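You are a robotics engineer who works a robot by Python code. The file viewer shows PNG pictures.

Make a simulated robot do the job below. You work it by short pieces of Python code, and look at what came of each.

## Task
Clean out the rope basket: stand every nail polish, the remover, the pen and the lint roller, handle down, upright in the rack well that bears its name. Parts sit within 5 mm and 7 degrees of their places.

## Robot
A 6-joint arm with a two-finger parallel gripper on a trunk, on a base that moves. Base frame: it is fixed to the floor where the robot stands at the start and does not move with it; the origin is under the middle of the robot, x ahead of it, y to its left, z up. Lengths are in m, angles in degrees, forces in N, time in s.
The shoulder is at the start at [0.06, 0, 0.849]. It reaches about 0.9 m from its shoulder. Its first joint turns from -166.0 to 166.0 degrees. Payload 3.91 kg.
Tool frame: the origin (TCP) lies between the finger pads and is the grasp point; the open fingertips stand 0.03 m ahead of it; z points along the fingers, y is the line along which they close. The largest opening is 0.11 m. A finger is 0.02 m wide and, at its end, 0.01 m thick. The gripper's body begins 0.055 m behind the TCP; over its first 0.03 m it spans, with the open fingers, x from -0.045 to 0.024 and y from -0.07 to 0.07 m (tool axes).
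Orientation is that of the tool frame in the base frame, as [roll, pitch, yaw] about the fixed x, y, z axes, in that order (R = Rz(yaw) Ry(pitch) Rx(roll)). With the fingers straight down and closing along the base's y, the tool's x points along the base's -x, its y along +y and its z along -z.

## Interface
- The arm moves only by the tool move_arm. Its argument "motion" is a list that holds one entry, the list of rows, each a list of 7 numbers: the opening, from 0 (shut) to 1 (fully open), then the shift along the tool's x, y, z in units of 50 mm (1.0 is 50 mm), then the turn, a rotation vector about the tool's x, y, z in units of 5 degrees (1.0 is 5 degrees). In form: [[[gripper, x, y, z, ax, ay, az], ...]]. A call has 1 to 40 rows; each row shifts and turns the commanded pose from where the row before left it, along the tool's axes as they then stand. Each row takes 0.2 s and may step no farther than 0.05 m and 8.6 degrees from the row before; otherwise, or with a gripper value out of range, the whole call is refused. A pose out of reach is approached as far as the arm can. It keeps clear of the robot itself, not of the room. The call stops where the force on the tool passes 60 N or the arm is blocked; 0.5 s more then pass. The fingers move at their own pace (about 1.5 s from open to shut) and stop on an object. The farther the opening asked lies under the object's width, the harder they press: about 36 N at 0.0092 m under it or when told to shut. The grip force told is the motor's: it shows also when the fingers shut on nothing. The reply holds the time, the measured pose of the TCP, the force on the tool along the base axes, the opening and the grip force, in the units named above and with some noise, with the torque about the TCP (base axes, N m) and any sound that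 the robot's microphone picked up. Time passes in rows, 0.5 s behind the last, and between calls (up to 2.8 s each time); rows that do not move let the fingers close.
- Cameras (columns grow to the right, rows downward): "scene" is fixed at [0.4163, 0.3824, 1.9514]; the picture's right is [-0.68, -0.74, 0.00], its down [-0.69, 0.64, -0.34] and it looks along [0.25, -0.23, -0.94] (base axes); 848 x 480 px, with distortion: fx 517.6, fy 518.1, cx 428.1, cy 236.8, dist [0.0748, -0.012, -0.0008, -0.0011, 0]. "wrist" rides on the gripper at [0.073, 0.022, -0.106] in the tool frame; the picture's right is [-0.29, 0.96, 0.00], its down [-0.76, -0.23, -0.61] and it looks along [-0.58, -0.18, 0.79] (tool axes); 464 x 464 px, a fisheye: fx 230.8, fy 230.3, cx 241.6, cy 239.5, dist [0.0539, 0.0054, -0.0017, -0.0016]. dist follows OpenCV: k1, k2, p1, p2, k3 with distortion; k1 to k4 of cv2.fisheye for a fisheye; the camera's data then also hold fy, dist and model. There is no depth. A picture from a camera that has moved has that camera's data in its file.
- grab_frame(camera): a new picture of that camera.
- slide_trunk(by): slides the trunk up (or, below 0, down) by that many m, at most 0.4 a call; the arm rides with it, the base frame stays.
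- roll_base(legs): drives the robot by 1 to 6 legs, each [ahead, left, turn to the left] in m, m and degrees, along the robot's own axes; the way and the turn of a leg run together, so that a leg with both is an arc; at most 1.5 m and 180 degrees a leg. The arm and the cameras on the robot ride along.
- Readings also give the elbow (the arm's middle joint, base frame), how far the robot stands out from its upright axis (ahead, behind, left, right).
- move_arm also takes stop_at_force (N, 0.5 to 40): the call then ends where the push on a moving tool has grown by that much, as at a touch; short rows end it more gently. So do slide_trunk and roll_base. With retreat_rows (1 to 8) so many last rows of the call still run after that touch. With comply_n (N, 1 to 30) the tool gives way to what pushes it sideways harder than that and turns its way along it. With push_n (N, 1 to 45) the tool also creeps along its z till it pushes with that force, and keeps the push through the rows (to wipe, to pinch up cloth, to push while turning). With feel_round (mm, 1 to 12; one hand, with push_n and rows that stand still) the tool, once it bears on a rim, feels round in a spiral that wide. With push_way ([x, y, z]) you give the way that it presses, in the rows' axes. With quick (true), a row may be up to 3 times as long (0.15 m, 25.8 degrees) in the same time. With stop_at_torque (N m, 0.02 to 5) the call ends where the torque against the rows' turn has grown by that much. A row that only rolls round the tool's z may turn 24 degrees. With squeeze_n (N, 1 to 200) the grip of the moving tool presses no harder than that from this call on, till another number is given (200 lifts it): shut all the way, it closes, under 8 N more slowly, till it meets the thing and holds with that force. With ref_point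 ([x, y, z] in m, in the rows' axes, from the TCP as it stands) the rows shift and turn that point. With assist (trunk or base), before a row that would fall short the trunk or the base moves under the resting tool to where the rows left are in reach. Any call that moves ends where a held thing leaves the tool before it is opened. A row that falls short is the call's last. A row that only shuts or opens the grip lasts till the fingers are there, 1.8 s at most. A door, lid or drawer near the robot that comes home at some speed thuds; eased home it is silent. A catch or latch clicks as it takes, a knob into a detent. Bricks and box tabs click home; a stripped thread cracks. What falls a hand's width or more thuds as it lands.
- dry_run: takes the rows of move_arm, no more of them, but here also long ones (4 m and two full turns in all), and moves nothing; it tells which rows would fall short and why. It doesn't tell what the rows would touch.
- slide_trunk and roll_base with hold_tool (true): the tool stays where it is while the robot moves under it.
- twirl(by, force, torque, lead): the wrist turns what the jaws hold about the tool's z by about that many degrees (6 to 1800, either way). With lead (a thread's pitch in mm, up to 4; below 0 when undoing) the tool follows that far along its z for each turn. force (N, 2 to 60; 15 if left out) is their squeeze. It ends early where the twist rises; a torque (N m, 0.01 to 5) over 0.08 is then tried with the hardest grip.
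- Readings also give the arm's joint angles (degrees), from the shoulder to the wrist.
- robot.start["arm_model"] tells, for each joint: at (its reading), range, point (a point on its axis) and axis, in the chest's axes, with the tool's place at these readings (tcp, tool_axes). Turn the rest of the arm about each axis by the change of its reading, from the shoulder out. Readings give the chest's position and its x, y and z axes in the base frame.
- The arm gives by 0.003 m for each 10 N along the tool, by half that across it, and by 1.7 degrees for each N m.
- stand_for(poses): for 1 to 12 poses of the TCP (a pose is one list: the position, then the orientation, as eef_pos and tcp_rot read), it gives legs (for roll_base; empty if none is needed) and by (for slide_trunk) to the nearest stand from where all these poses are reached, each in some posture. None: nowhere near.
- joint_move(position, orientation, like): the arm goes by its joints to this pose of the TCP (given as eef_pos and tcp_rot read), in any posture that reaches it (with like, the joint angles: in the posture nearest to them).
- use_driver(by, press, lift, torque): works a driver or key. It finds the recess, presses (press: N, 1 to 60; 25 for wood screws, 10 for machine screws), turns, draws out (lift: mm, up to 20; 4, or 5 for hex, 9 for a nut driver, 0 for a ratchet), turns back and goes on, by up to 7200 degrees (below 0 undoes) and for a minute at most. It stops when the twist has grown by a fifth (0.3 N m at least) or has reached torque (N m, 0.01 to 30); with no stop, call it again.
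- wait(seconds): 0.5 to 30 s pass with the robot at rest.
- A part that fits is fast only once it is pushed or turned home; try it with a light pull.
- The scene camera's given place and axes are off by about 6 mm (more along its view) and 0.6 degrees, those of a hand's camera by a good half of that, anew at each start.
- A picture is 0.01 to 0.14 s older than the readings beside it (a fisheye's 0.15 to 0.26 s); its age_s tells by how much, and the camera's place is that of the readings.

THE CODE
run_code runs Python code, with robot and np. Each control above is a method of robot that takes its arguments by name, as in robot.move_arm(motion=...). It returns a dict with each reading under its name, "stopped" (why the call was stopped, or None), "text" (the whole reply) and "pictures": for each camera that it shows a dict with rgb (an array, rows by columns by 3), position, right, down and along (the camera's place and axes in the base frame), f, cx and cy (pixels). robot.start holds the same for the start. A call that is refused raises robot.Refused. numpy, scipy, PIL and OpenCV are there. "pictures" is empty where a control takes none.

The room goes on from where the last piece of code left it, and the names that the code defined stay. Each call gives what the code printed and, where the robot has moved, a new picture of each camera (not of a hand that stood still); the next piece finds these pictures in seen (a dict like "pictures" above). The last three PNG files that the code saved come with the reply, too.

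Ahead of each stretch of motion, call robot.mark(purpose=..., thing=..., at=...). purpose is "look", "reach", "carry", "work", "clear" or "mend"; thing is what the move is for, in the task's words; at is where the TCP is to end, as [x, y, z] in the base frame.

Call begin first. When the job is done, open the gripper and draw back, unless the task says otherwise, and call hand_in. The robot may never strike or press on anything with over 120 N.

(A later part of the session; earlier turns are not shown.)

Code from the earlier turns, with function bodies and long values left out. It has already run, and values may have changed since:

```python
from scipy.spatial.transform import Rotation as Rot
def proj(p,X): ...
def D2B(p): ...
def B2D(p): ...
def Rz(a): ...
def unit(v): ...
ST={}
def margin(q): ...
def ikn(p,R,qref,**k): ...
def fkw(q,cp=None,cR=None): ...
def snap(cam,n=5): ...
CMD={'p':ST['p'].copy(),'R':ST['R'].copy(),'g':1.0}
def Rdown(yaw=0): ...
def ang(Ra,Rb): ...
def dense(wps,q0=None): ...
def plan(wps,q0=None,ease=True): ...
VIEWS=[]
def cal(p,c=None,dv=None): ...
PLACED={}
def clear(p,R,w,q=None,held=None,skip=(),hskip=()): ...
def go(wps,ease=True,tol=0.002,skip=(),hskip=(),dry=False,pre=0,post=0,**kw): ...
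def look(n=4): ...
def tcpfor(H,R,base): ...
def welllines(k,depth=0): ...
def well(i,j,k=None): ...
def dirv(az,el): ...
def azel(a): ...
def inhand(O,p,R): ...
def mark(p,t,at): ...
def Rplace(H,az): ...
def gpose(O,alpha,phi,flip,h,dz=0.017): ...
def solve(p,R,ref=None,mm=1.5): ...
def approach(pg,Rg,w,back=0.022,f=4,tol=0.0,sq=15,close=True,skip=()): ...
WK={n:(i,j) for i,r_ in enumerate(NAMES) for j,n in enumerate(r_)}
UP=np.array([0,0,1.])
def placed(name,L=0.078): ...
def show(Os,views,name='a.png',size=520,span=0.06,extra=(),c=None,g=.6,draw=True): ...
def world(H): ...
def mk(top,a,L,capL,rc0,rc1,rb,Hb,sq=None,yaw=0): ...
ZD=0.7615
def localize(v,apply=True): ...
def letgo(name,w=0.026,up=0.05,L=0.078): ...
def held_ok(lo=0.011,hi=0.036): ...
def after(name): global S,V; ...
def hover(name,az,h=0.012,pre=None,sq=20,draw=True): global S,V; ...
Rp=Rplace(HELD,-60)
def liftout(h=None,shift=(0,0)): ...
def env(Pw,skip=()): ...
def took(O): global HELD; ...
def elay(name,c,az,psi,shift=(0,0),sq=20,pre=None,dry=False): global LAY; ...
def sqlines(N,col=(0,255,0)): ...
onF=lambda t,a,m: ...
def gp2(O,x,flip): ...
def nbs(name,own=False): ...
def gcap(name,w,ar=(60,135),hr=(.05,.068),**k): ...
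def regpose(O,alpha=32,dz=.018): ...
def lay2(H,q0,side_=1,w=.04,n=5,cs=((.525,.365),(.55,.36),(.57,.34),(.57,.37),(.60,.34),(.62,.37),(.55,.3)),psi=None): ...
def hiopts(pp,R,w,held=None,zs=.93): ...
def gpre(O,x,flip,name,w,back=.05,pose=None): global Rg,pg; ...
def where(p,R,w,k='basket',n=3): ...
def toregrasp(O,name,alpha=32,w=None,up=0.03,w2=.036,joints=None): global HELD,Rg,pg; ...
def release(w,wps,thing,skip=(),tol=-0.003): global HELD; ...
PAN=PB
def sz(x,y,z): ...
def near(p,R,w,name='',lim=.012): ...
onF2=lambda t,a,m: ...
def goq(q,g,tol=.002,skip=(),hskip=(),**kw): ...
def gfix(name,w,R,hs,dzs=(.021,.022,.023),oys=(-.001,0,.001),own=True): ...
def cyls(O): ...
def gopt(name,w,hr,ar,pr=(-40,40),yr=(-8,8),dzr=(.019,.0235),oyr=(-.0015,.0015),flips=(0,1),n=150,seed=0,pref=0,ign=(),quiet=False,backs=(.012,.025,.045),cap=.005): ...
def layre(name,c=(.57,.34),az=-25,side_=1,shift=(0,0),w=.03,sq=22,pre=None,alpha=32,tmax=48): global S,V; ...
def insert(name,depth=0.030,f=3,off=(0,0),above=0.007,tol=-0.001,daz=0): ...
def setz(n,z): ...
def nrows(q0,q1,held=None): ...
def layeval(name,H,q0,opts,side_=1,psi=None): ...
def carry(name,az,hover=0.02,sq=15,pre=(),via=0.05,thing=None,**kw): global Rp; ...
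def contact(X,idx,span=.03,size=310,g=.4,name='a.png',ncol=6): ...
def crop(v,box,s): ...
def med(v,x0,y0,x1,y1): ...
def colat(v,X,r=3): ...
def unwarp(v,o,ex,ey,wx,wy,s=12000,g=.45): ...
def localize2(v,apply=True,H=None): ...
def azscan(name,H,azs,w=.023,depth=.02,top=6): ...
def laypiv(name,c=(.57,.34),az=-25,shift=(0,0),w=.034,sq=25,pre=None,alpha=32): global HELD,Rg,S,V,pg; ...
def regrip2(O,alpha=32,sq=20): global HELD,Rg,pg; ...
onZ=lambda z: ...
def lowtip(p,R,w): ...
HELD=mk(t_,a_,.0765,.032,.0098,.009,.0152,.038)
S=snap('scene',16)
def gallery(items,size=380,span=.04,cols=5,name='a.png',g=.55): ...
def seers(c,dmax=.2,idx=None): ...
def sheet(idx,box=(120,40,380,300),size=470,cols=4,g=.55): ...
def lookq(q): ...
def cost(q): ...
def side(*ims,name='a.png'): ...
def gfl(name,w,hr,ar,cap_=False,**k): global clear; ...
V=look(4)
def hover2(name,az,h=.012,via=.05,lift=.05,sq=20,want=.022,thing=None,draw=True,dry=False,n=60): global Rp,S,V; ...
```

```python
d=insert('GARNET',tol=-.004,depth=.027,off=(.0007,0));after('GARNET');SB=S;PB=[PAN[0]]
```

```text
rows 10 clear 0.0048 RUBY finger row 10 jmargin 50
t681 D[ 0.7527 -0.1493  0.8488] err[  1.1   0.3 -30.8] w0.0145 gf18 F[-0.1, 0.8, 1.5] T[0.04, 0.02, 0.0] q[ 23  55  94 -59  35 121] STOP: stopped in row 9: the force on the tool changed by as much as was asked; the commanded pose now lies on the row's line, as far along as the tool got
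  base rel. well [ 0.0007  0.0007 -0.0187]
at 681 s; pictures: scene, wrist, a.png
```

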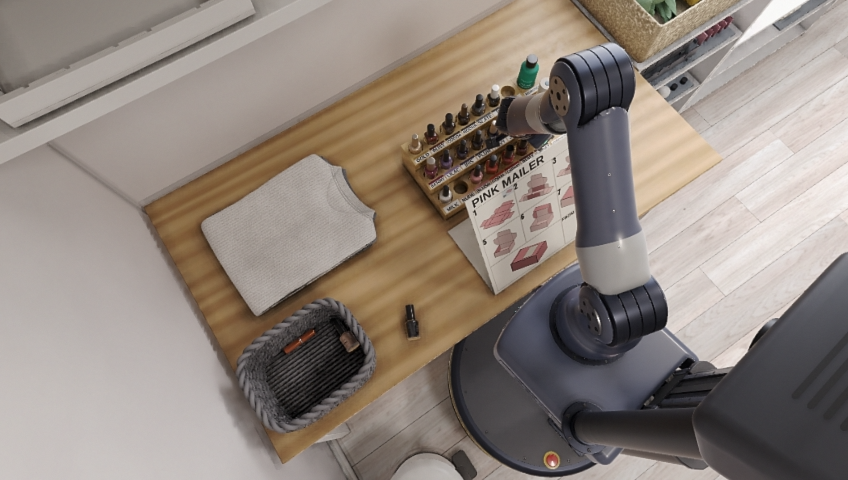

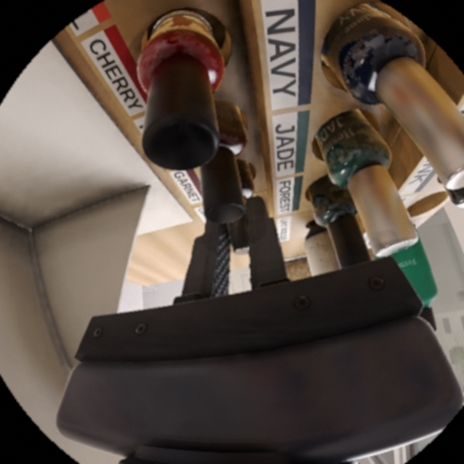

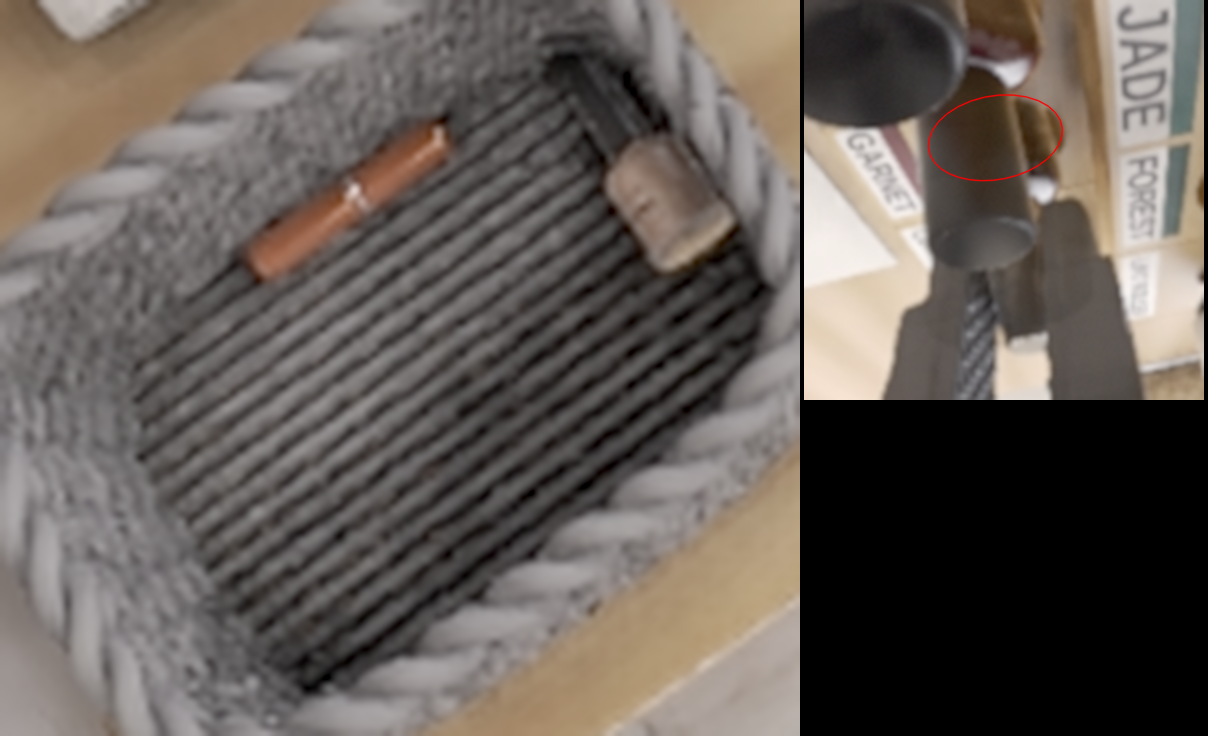

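```python
gallery([('NAVY',V,well(1,4)+UP*.004),('JADE',V,well(1,5)+UP*.004),('CHERRY',V,well(0,4)+UP*.01)],size=600,span=.03,cols=3,g=.45)
placed('GARNET',.075);A_=well(2,5)+D2B([0,-.0135,.002]);nA=D2B([0,-1,0])-D2B([0,0,0]);uA=D2B([1,0,0])-D2B([0,0,0])
Rc_=np.array([[-0.29,0.96,0],[-0.76,-0.23,-0.61],[-0.58,-0.18,0.79]])
def lookA(q):
    p,R=fkw(q)[:2];cam=p+R@[.073,.022,-.106];d=cam-A_;D=np.linalg.norm(d);c=Rc_@(R.T@(-d));th=np.arctan2(np.hypot(c[0],c[1]),c[2]);uv=np.array([241.6,239.5])+230*th*(1+.054*th*th)*c[:2]/np.hypot(c[0],c[1])
    ok=(uv[1]<170 or (uv[1]<250 and abs(uv[0]-240)>100)) and th<np.radians(47) and 25<uv[0]<440 and uv[1]>25
    P=A_+np.linspace(.2,.8,12)[:,None]*d;E=env(P,('INK',));occ=min(E[k].min() for k in E if k in('roller','remover','FOREST','JADE'))
    return D,d@nA/D,uv,ok,occ,p,R
qs_=np.array([22.,48,93,-52,42,115]);qe_=np.array([-14.,71,79,39,80,22]);wq=np.array([1.6,1.6,1.6,1,1,.9])
def cost(q):
    D,cs,uv,ok,occ,p,R=lookA(q);c=clear(p,R,.022,q)[0]
    return max(0,5.6-cs/D)*45+(np.abs((q-qs_)*wq).max()+np.abs((q-qe_)*wq).max())*.25+(0 if ok else 150)+max(0,.008-occ)*6000+max(0,.015-c)*8000+max(0,5-margin(q))*20+max(0,12-q[4])*10
best=[];rng=np.random.default_rng(0)
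for s in range(12):
    for k in range(200):
        R=Rz(rng.uniform(-180,180))@Rot.from_rotvec([0,rng.uniform(-.7,.7),0]).as_matrix()@Rdown(0);cam=A_+D2B([rng.uniform(-.07,.07),-rng.uniform(.05,.11),rng.uniform(.08,.14)])-D2B([0,0,0]);p=cam-R@[.073,.022,-.106]
        try: q=solve(p,R)
        except ValueError: continue
        if lookA(q)[3]: break
    c0=cost(q)
    for sg in np.geomspace(1,.04,900):
        q2=q+rng.normal(size=6)*[4,4,8,12,12,25]*sg*(rng.random(6)<.7);c2=cost(q2)
        if c2<c0: q,c0=q2,c2
    D,cs,uv,ok,occ,p,R=lookA(q);best.append((c0,q));print('%.0f'%c0,np.round(q),'D %.3f cos %.2f'%(D,cs),np.round(uv),'occ %.3f'%occ,B2D(p),'%.3f %s %s'%clear(p,R,.022,q))
```

```text
108 [  35.   65.   58.   34.   33. -104.] D 0.147 cos 0.72 [417. 173.] occ 0.008 [ 0.9579 -0.1848  0.8933] 0.015 remover body
78 [  27.   84.   23.    9.   73. -105.] D 0.115 cos 0.64 [423. 196.] occ 0.033 [ 0.9708 -0.1171  0.8241] 0.015 remover cam
165 [  36.   63.   59.    8.   82. -167.] D 0.157 cos 0.67 [ 75. 145.] occ 0.015 [ 0.7781 -0.1387  0.8939] 0.015 JADE finger
119 [  39.   73.   41.   31.  101. -137.] D 0.148 cos 0.75 [137. 131.] occ 0.008 [ 0.8346 -0.1104  0.919 ] 0.015 roller cam
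105 [ 38.  71.  44.  39.  66. -99.] D 0.147 cos 0.73 [318. 122.] occ 0.008 [ 0.9381 -0.1518  0.8987] 0.015 roller cam
138 [  39.   67.   51.   32.   91. -146.] D 0.148 cos 0.69 [148. 113.] occ 0.014 [ 0.8309 -0.1035  0.9183] 0.015 JADE finger
162 [ 41.  59.  65.  -6.  37. 147.] D 0.220 cos 0.63 [ 49. 226.] occ 0.008 [ 0.8452 -0.2768  0.8969] 0.015 roller body
74 [ 32.  88.  13.  17.  77. -95.] D 0.145 cos 0.82 [432. 199.] occ 0.008 [ 0.9835 -0.1654  0.8417] 0.015 remover cam
189 [ 40.  75.  49. -23.  19. 101.] D 0.137 cos 0.78 [-267.  126.] occ 0.020 [ 0.9334 -0.3388  0.8361] 0.015 remover flange
91 [  35.   80.   28.   39.   81. -134.] D 0.138 cos 0.78 [380. 160.] occ 0.015 [ 0.9568 -0.1127  0.8877] 0.015 remover cam
132 [ 47.  84.  28.  30.  65. 110.] D 0.226 cos 0.86 [ 47. 248.] occ 0.008 [ 0.9129 -0.2897  0.8227] 0.015 remover body
74 [ 30.  90.  11.   4.  78. -92.] D 0.145 cos 0.82 [433. 245.] occ 0.008 [ 0.9716 -0.1813  0.822 ] 0.016 remover cam
at 681 s; pictures: a.png
```

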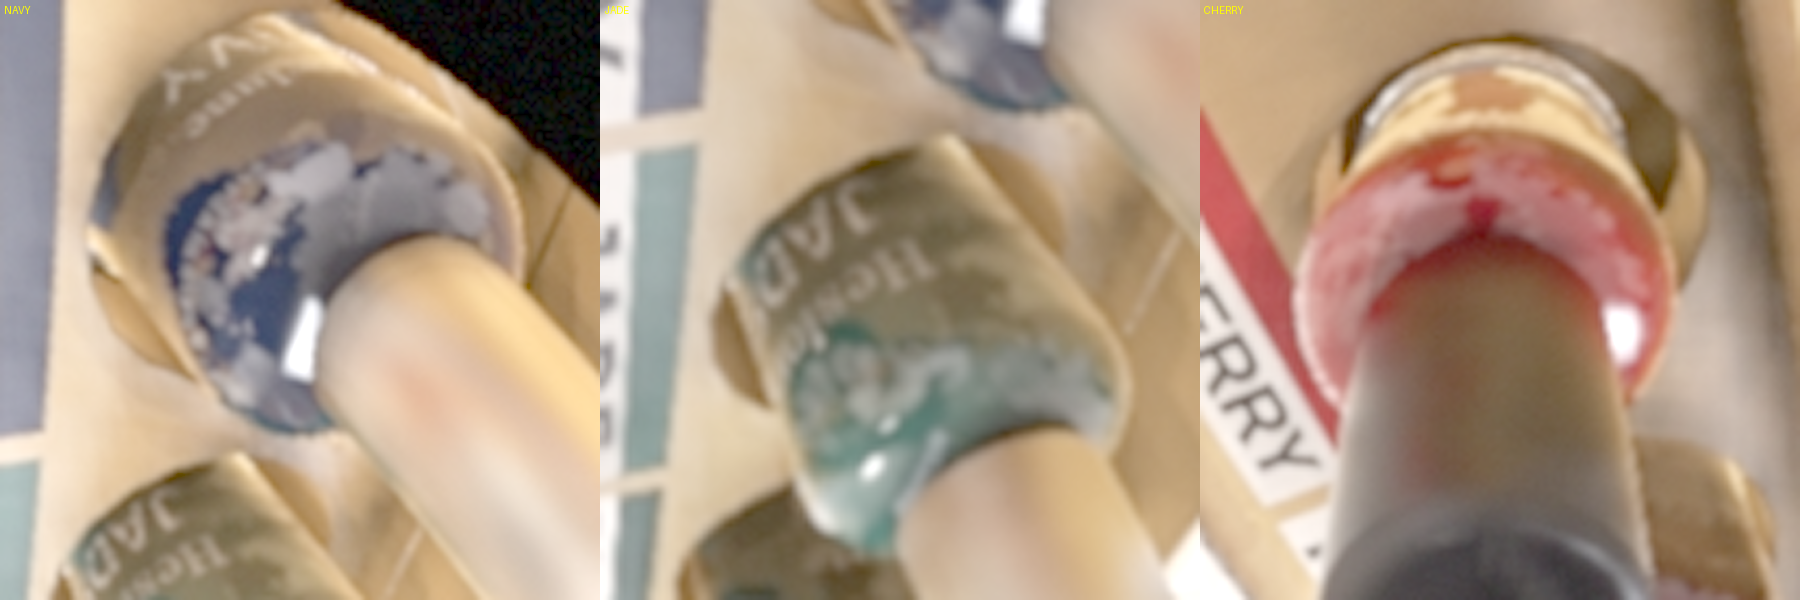

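```python
def cost(q):
    D,cs,uv,ok,occ,p,R=lookA(q);c=clear(p,R,.022,q)[0]
    return max(0,5.6-cs/D)*45+(np.abs((q-qs_)*wq).max()+np.abs((q-qe_)*wq).max())*.25+(0 if ok else 150)+max(0,.008-occ)*6000+max(0,.018-c)*8000+max(0,5-margin(q))*20+max(0,.895-p[2])*2000+max(0,np.hypot(*(uv-240))-170)*.3
b2=[]
for q in ([38,71,44,39,66,-99],[35,80,28,39,81,-134],[35,65,58,34,33,-104],[30,75,35,20,70,-110]):
    q=np.array(q,float);c0=cost(q)
    for sg in np.geomspace(.7,.03,1500):
        q2=q+rng.normal(size=6)*[4,4,8,12,12,25]*sg*(rng.random(6)<.7);c2=cost(q2)
        if c2<c0: q,c0=q2,c2
    D,cs,uv,ok,occ,p,R=lookA(q);b2.append((c0,q));print('%.0f'%c0,np.round(q),'D %.3f cos %.2f'%(D,cs),np.round(uv),'occ %.3f'%occ,B2D(p),'cam',B2D(p+R@[.073,.022,-.106]),'%.3f %s %s'%clear(p,R,.022,q),np.round(azel(R[:,2])))
print({k:[(B2D(c[0]),c[2],c[3]) for c in v] for k,v in PLACED.items() if k in('roller','remover','INK')})
```

```text
110 [ 39.  70.  44.  40.  62. -95.] D 0.150 cos 0.72 [340. 107.] occ 0.008 [ 0.9485 -0.1649  0.9035] cam [ 0.8483 -0.2364  0.9473] 0.018 remover cam [ 45. -55.]
97 [  36.   81.   25.   41.   85. -131.] D 0.142 cos 0.77 [374. 142.] occ 0.015 [ 0.9564 -0.1135  0.8971] cam [ 0.9272 -0.2374  0.9262] 0.018 remover cam [ 74. -49.]
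127 [  34.   62.   64.   41.   26. -122.] D 0.147 cos 0.69 [403. 193.] occ 0.012 [ 0.9514 -0.1719  0.8977] cam [ 0.8461 -0.2292  0.9495] 0.018 remover cam [  3. -53.]
121 [ 37.  75.  34.  29.  70. -78.] D 0.152 cos 0.67 [329. 105.] occ 0.008 [ 0.9514 -0.1665  0.894 ] cam [ 0.8572 -0.2298  0.9586] 0.018 remover cam [ 55. -63.]
{'roller': [(array([ 0.8156, -0.2168,  0.7814]), 0.133, 0.018)], 'remover': [(array([ 0.8797, -0.2169,  0.8122]), 0.095, 0.021), (array([ 0.8797, -0.2169,  0.8122]), 0.119, 0.013)], 'INK': [(array([ 0.8816, -0.116 ,  0.8242]), 0.045, 0.018), (array([ 0.8816, -0.116 ,  0.8242]), 0.078, 0.0115)]}
at 681 s; pictures: none, as the robot has not moved
```

```python
def optpath(pre,q1,post=(),want=.025,n=120,w=.03,g=None,d0=(0,-12,-4,0,8,0),edge=(3,3)):
    q0=dense(pre)[0][-1] if pre else ikn(CMD['p'],CMD['R'],ST['q']);W=dict(j=1,v=.046,wv=8.2);rng=np.random.default_rng(1);G={} if g is None else dict(g=g)
    def ev(d):
        wl=list(pre)+[dict(q=(q0+q1)/2+d,b=4,**W,**G),dict(q=q1,**W)]+list(post)
        try: q,_=plan(wl)
        except ValueError: return 1e3,None,None
        cs=np.array([clear(*fkw(x)[:2],w,x,HELD,())[0] for x in q]);k=np.arange(len(q));need=np.minimum(want,np.minimum(cs[0]+k*.004,cs[-1]+k[::-1]*.003));m=min(margin(x) for x in q)
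        return len(q)+max(0,(need-cs)[edge[0]:].max())*1500+max(0,4-m)*5+np.abs(d).sum()*.02,wl,cs[edge[0]:-edge[1]].min()
    d=np.array(d0,float);b=ev(d)
    for sg in np.geomspace(1,.2,n):
        d2=d+rng.normal(size=6)*[5,7,9,12,12,15]*sg*(rng.random(6)<.6);b2_=ev(d2)
        if b2_[0]<b[0]: d,b=d2,b2_
    print('  mid',np.round(d),'clear %.3f cost %.1f'%(b[2],b[0]));return b[1]
qA=b2[0][1]
r=letgo('GARNET',w=.021,L=.075)
wl=optpath([],qA,w=.028,g=.028/.11);mark('look','label of the dark nail polish in the INK well',fkw(qA)[0]);r=go(wl,tol=.008)
V=look(10);gallery([('A',V,A_+UP*.004)],size=900,span=.03,cols=1,g=.45)
```

```text
rows 5 clear 0.0069 rack finger row 1
t682 D[ 0.7518 -0.1355  0.9191] err[ 0.5  0.6 -0.9] w0.0203 gf0 F[-0.5, 0.3, 0.4] T[-0.02, 0.0, 0.02] q[ 21  44  95 -50  41 110]
  mid [  2. -12. -11.  -0.   2.   1.] clear 0.028 cost 23.6
  rows 23 clear 0.0180 remover cam row 23 jmargin 42
t687 D[ 0.9478 -0.1654  0.9031] err[-0.7 -0.4 -0.5] w0.0276 gf0 F[-0.9, 0.4, 0.1] T[0.02, -0.01, 0.0] q[ 38  70  45  39  61 -95]
at 687 s; pictures: scene, wrist, a.png
```

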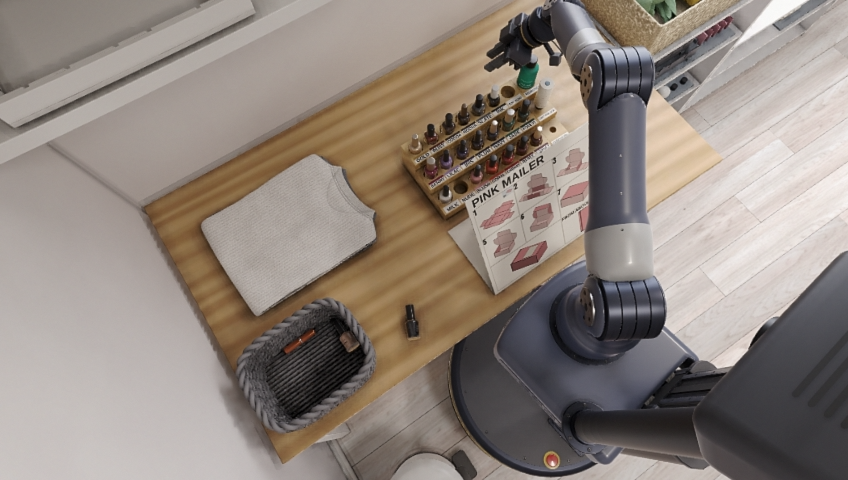

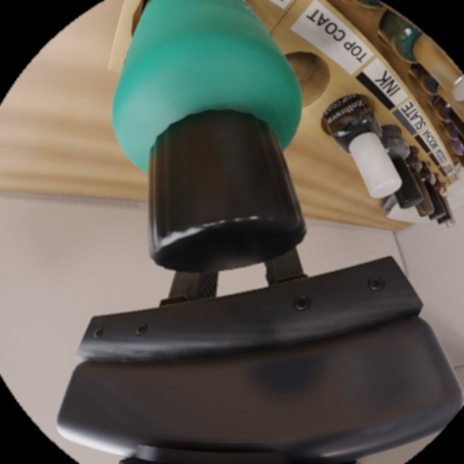

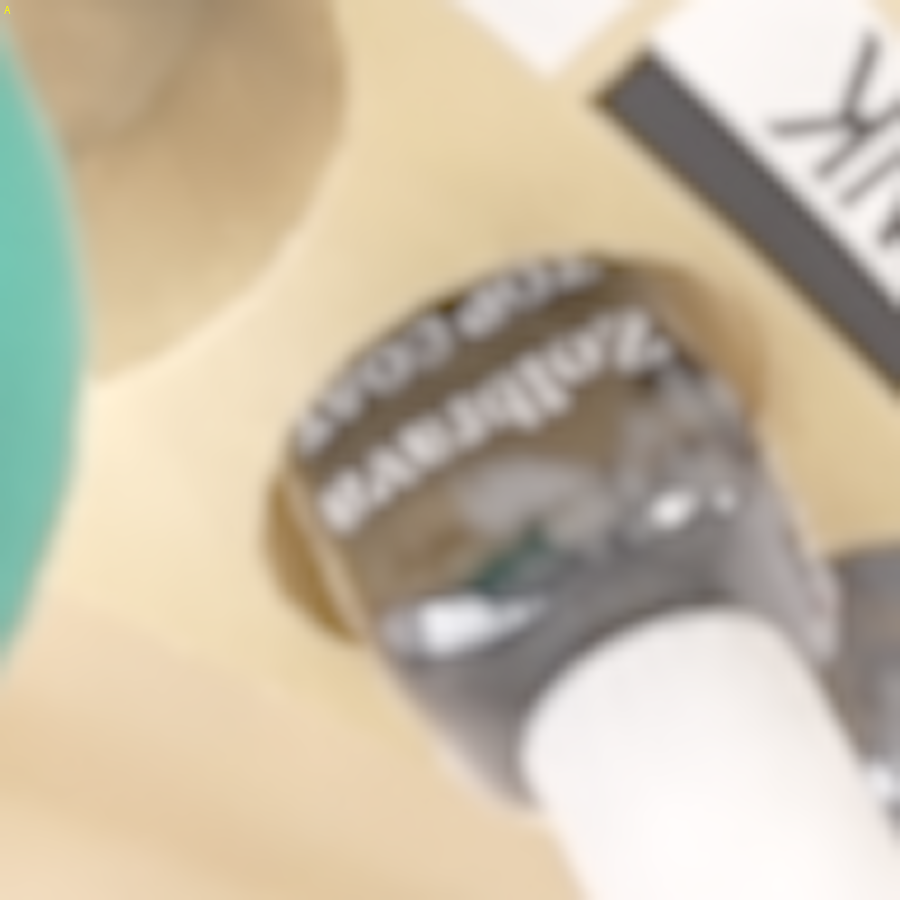

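```python
VA=V;PLACED.pop('INK')
X=mk(well(2,5)+UP*(.0745-.0195),UP.copy(),.0745,.032,.0088,.0088,.0137,.037);X['sq']=uA.copy()
def topgrasp(X,az,al,h=.057,dz=.018):
    z=dirv(az,-(90-al));y=unit(np.cross(UP,dirv(az,0)));x=np.cross(y,z);R=np.c_[x,y,z]
    return X['b']+X['a']*h-z*dz,R
p,R=topgrasp(X,45,35);print(ang(R,CMD['R']))
qn=ST['q'].copy()
for az in (0,10,20,30,70,80,90):
    s=''
    for al in (0,12,24,32):
        p,R=topgrasp(X,az,al);p2=p+well(2,6)-well(2,5)
        try: q=solve(p,R,qn);q2=solve(p2,R,q);solve(p2+UP*.04,R,q);c=min(clear(p,R,.028,q),clear(p2,R,.026,q2));s+=' | %d: %.1f %s-%s rows %d+%d'%(al,c[0]*1e3,c[1],c[2],np.abs(q-qn).max()/9+1,np.abs(q2-qe_).max()/9)
        except ValueError: s+=' | %d: no'%al
    print(az,s)
S=snap('scene',8);show([X],[V,S],size=700,span=.06,extra=welllines((2,5))+welllines((2,6)))
```

```text
1.1588086893460552
0  | 0: 5.8 SLATE-finger rows 9+4 | 12: 5.2 SLATE-finger rows 8+5 | 24: 4.9 SLATE-finger rows 7+7 | 32: 4.7 SLATE-finger rows 5+9
10  | 0: 5.0 SLATE-finger rows 8+6 | 12: 5.6 SLATE-finger rows 7+6 | 24: 5.8 SLATE-finger rows 5+8 | 32: 5.3 SLATE-finger rows 5+10
20  | 0: 5.1 SLATE-finger rows 7+7 | 12: 5.3 SLATE-finger rows 6+8 | 24: 6.1 SLATE-finger rows 4+10 | 32: 6.7 remover-finger rows 4+11
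30  | 0: 6.0 SLATE-finger rows 6+8 | 12: 5.9 SLATE-finger rows 4+9 | 24: 5.5 remover-finger rows 4+11 | 32: 3.4 remover-finger rows 4+12
70  | 0: 16.1 SLATE-finger rows 5+12 | 12: 15.1 SLATE-finger rows 3+13 | 24: 7.0 remover-finger rows 2+14 | 32: -0.4 remover-finger rows 3+15
80  | 0: 19.4 SLATE-finger rows 5+13 | 12: 18.4 SLATE-finger rows 3+14 | 24: 11.1 remover-finger rows 3+15 | 32: 2.8 remover-finger rows 3+15
90  | 0: 22.6 SLATE-finger rows 5+14 | 12: 21.7 SLATE-finger rows 4+15 | 24: 12.4 remover-body rows 4+16 | 32: 5.1 remover-body rows 4+16
at 687 s; pictures: a.png
```

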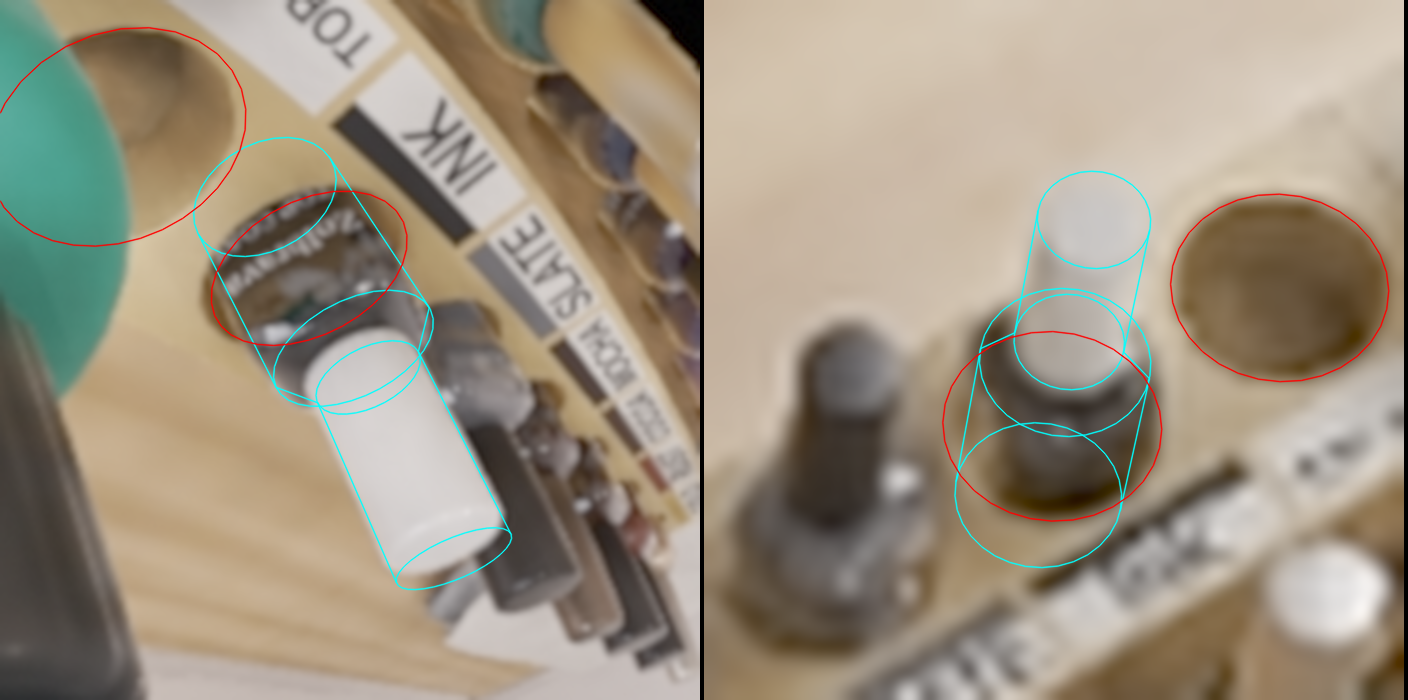

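```python
pg,Rg=topgrasp(X,70,12);pp=pg-Rg[:,2]*.036
PLACED['A']=[(X['b'],UP,.045,.018),(X['b'],UP,.0745,.009)]
wl=optpath([dict(p=CMD['p']+UP*.03,v=.02,b=1.)],solve(pp,Rg,ST['q']),w=.032,g=.032/.11,d0=(0,-2,-2,0,0,0),want=.02,edge=(1,1));PLACED.pop('A')
mark('mend','TOP COAT nail polish',pg);r=go(wl,tol=.008)
V=look(5);S=snap('scene',6);localize(V);show([X],[V,S],size=700,span=.06,extra=welllines((2,5))+welllines((2,6)))
```

```text
mid [-0. -7.  2.  0.  9. -0.] clear 0.015 cost 8.4
  rows 8 clear 0.0190 remover cam row 1 jmargin 43
t689 D[ 0.8765 -0.1263  0.937 ] err[-0.9 -1.   0.1] w0.0323 gf0 F[0.4, -1.3, -0.4] T[0.01, -0.03, 0.01] q[ 32  58  57  13  66 -99]
  localize: only 1 wells
at 689 s; pictures: scene, wrist, a.png
```

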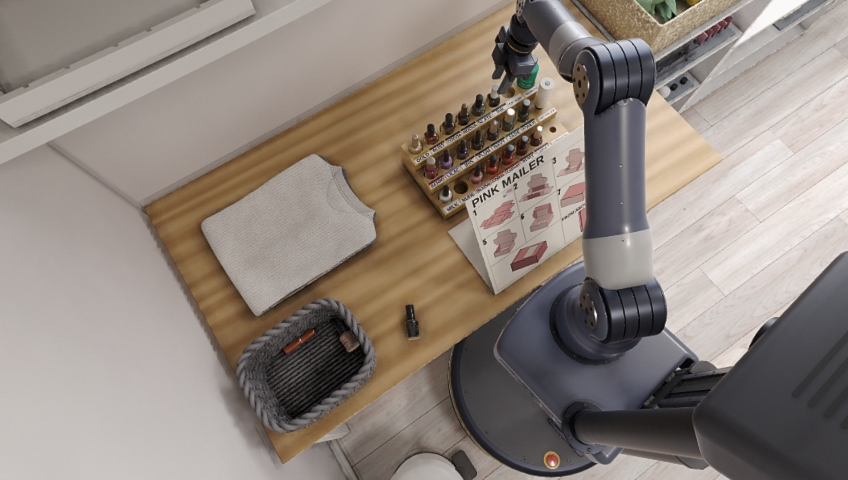

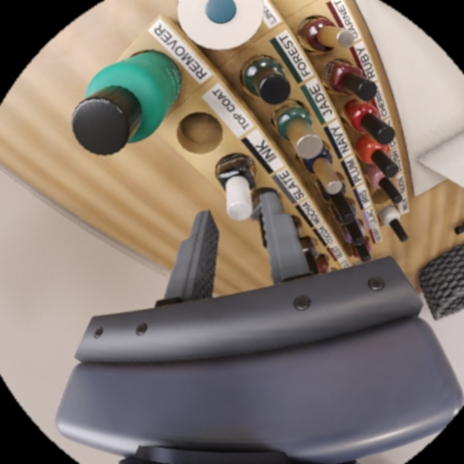

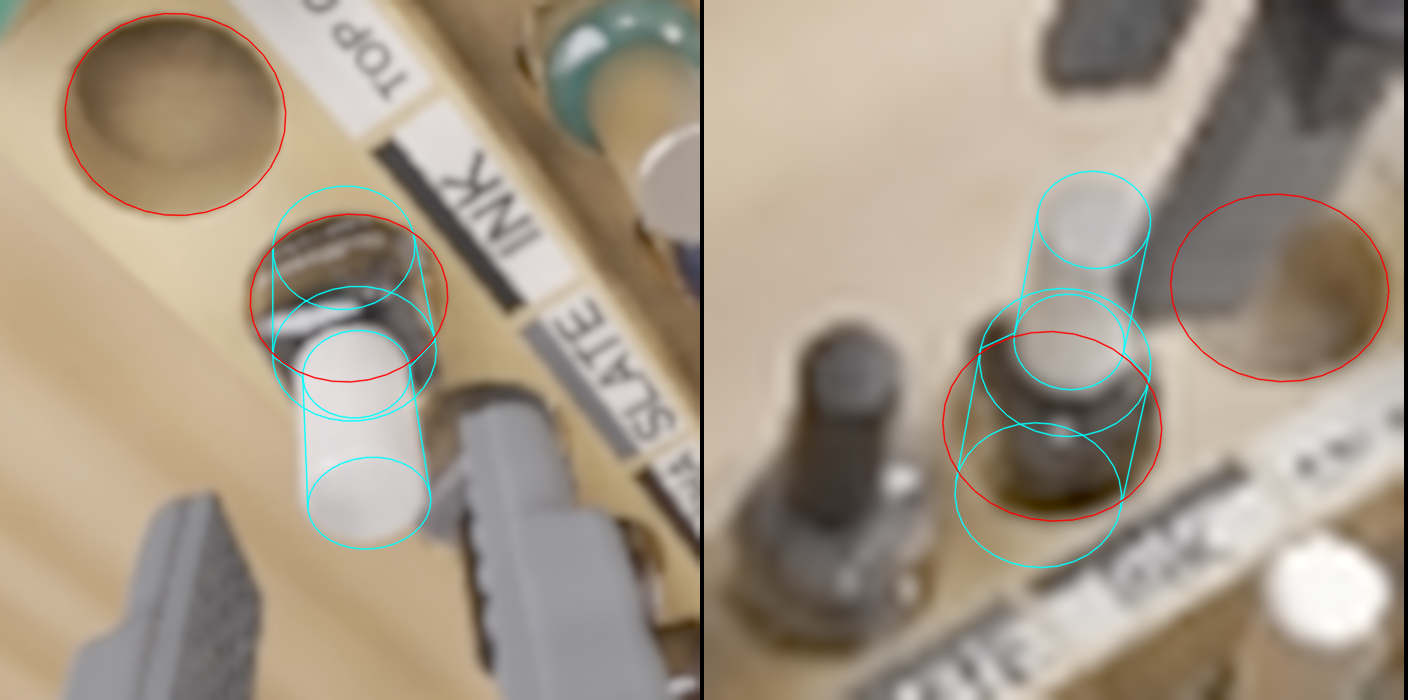

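```python
dy=-Rg[:,1]*.001;X['b']=X['b']+dy;pg=pg+dy
r=approach(pg,Rg,.032,back=.018,sq=18);print(took(X));p0=CMD['p'].copy()
if held_ok():
    pt=tcpfor(HELD,CMD['R'],well(2,6)+UP*.010);mark('mend','TOP COAT nail polish',pt-UP*.03)
    r=go([dict(p=p0+UP*.032,v=.012,b=.5),dict(p=pt+UP*.002,v=.018,b=.5),dict(p=pt,v=.01)],hskip=('rack',),tol=.002)
    V=look(5);S=snap('scene',6);localize(V);show([world(HELD)],[V,S],extra=welllines((2,6))+welllines((2,5)),size=700,span=.055)
```

```text
rows 8 clear 0.0152 SLATE finger row 8 jmargin 49
t691 D[ 0.8822 -0.1184  0.9014] err[ 1.5 -0.1 -0.3] w0.0323 gf0 F[0.0, -0.1, -0.2] T[-0.03, -0.02, 0.01] q[ 31  62  57  13  63 -99]
  left to go -0.0001
t692 D[ 0.8818 -0.1187  0.9008] err[ 0.5 -0.3 -0.8] w0.0171 gf16 F[1.2, 0.1, -0.2] T[-0.01, -0.02, 0.0] q[ 31  62  57  13  63 -99] mean force: [-0.15, -0.14, -0.08]
True
  rows 8 clear 0.0149 SLATE held row 2 jmargin 45
t694 D[ 0.8802 -0.1649  0.9312] err[ 0.1 -1.   0.4] w0.0170 gf16 F[-0.8, 0.2, -0.6] T[0.01, 0.0, -0.01] q[  35   62   51   13   70 -101]
  localize: only 1 wells
at 694 s; pictures: scene, wrist, a.png
```

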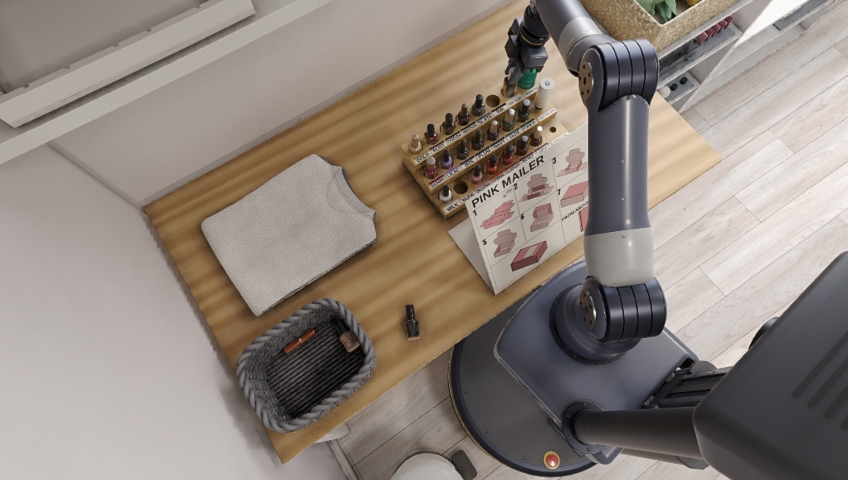

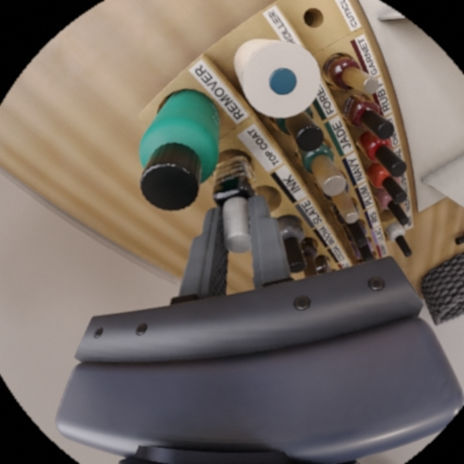

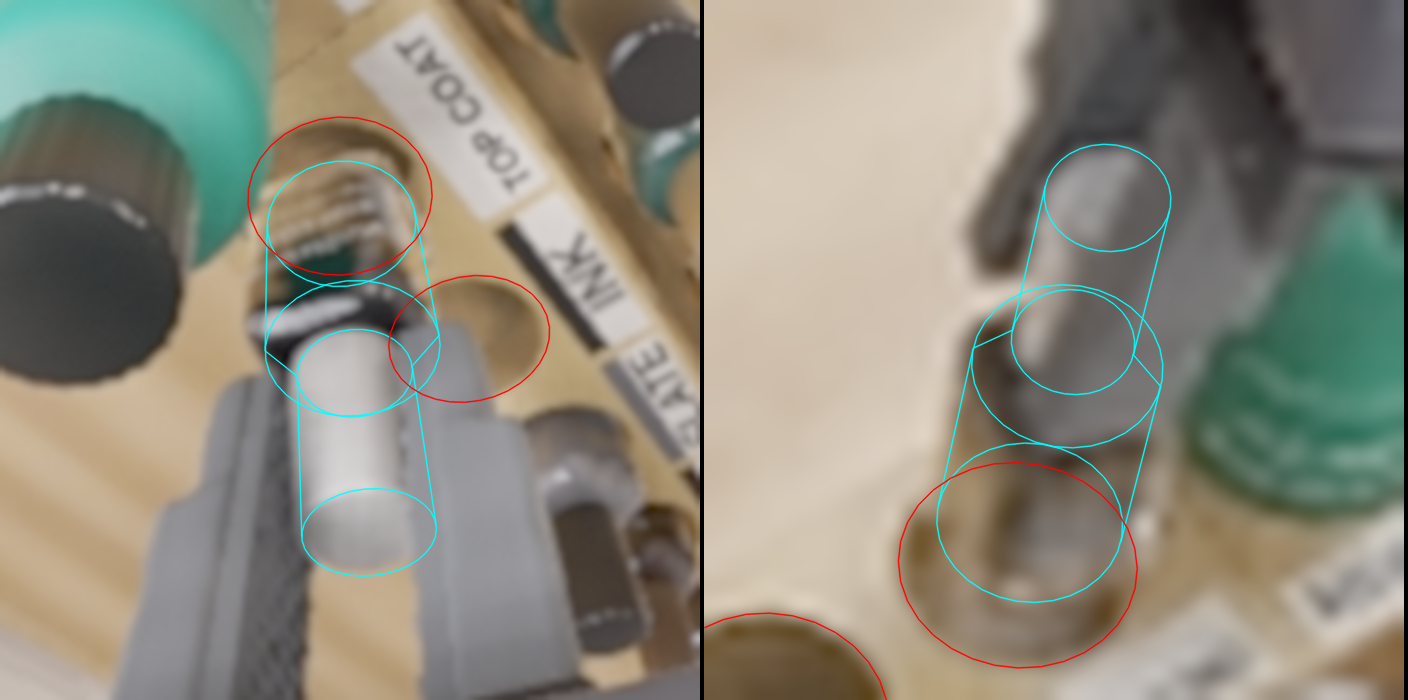

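```python
d=insert('TOP COAT',tol=-.004,depth=.027,above=.005);after('TOP COAT');SB=S;PB=[PAN[0]]
```

```text
rows 10 clear 0.0145 remover body row 10 jmargin 46
t697 D[ 0.88   -0.1637  0.9012] err[  0.1   0.6 -29.8] w0.0170 gf16 F[0.3, -0.8, -0.4] T[0.0, -0.03, 0.0] q[  35   64   52   13   66 -102] STOP: stopped in row 9: the force on the tool changed by as much as was asked; the commanded pose now lies on the row's line, as far along as the tool got
  base rel. well [ 0.0007  0.0004 -0.0196]
at 697 s; pictures: scene, wrist, a.png
```

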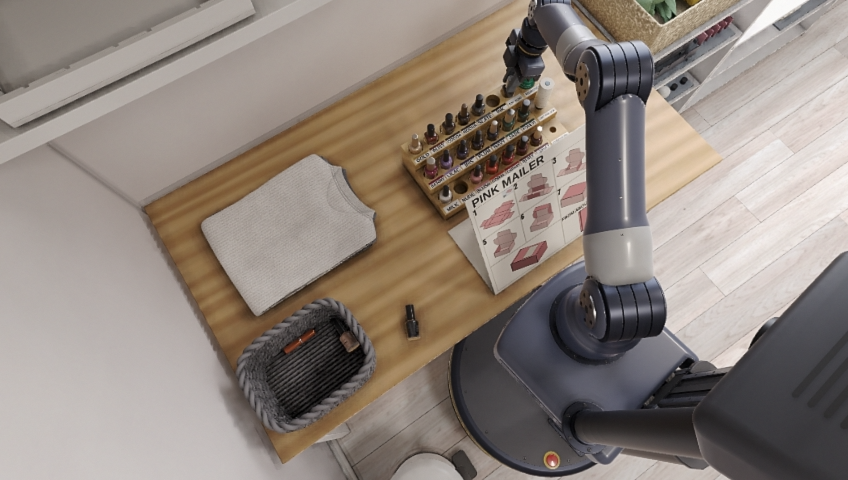

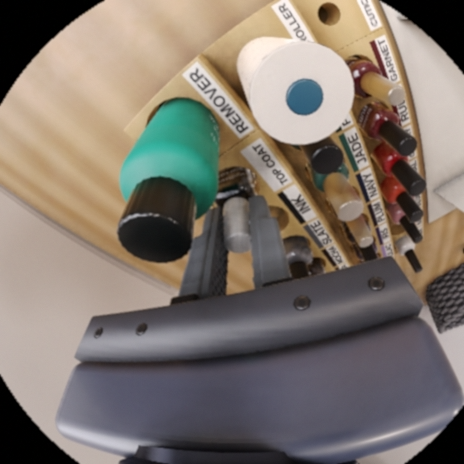

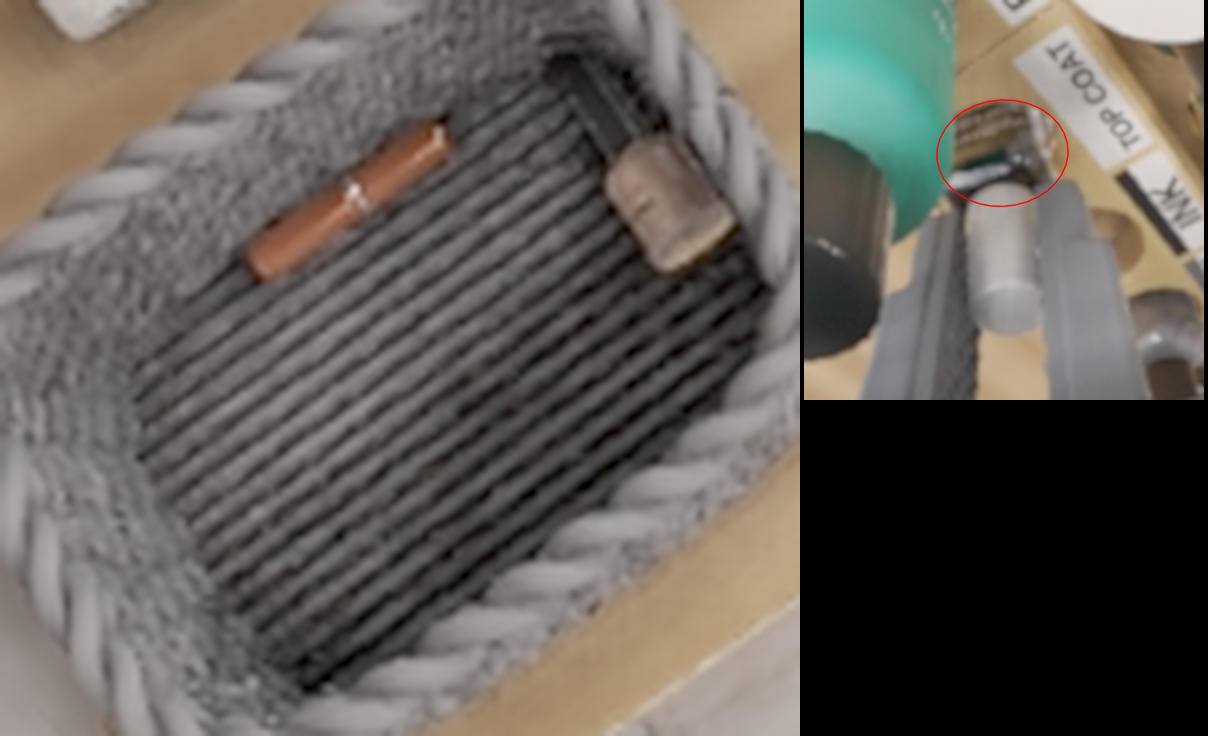

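```python
print(len(VIEWS))
c1=well(2,3)+UP*.008;c2=well(2,2)+UP*.008
o1=[(d,i) for d,i in seers(c1,.24) if i>=89];o2=[(d,i) for d,i in seers(c2,.24) if i>=112];print([(round(float(d),2),i) for d,i in o1],[(round(float(d),2),i) for d,i in o2])
gallery([('M%d'%i,VIEWS[i],c1) for d,i in o1[:10]]+[('C%d'%i,VIEWS[i],c2) for d,i in o2[:5]],span=.04)
```

```text
135
[(0.16, 93), (0.17, 92), (0.17, 91), (0.18, 107), (0.2, 106), (0.2, 112), (0.22, 111), (0.24, 131)] [(0.16, 112), (0.2, 119), (0.21, 118)]
at 697 s; pictures: a.png
```

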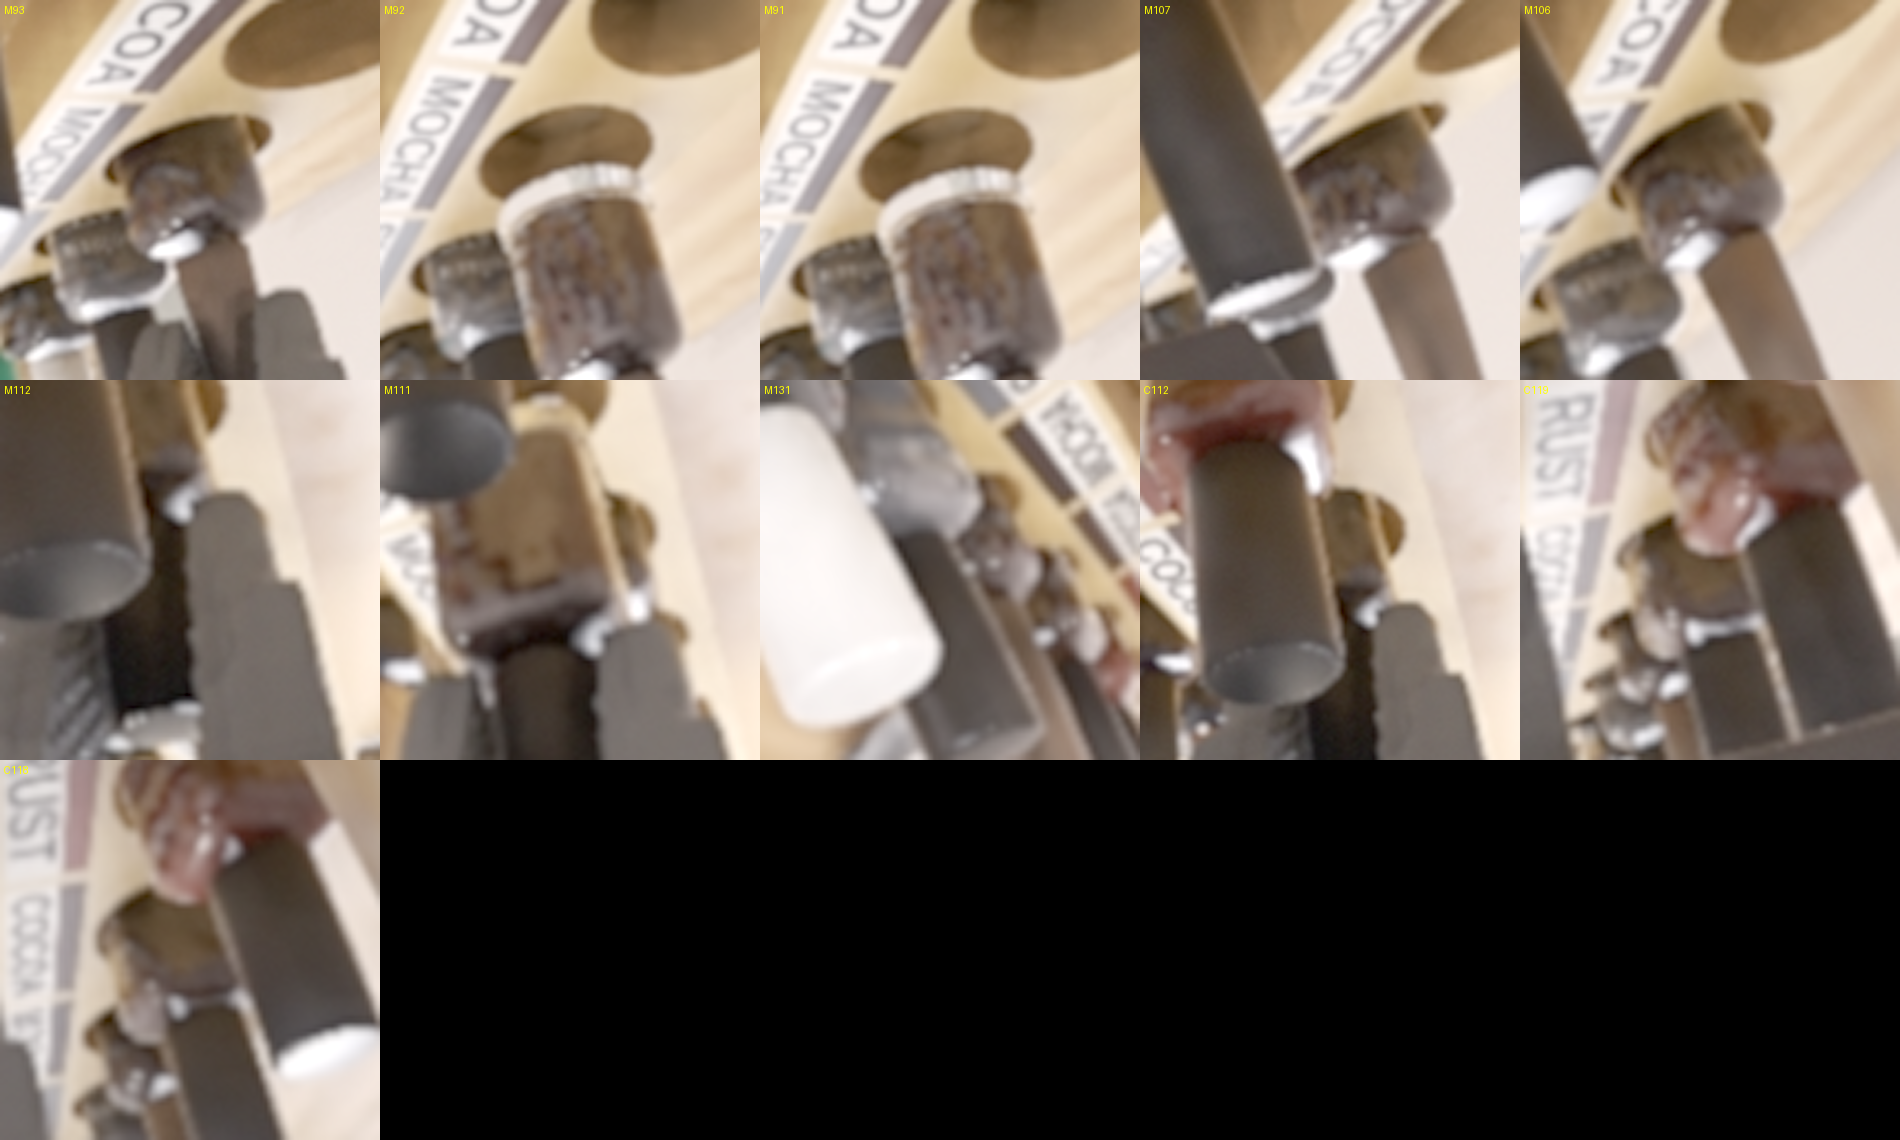

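```python
cl=D2B([.535,.5275,.786]);o=[]
for i,v in enumerate(VIEWS[:109]):
    d=B2D(np.array(v['position']))-B2D(cl);D=np.linalg.norm(d)
    if D<.24 and i>=40:
        uv=proj(cal(v),cl[None])[0]
        if (cl-v['position'])@np.array(v['along'])>0 and np.hypot(uv[0]-241,uv[1]-239)<235 and uv[1]<300: o.append((-d[1]/D/D,i))
o=sorted(o,reverse=True);print([(round(float(a),1),i) for a,i in o[:15]])
gallery([(i,VIEWS[i],cl) for a,i in o[:15]],span=.035,g=.45)
```

```text
[(2.2, 84), (1.7, 83), (1.7, 82), (0.8, 68), (0.7, 98), (0.3, 99), (0.3, 41), (-0.5, 103), (-0.9, 52), (-1.1, 104), (-1.4, 108), (-1.5, 94), (-1.8, 53), (-1.8, 60), (-1.9, 45)]
at 697 s; pictures: a.png
```

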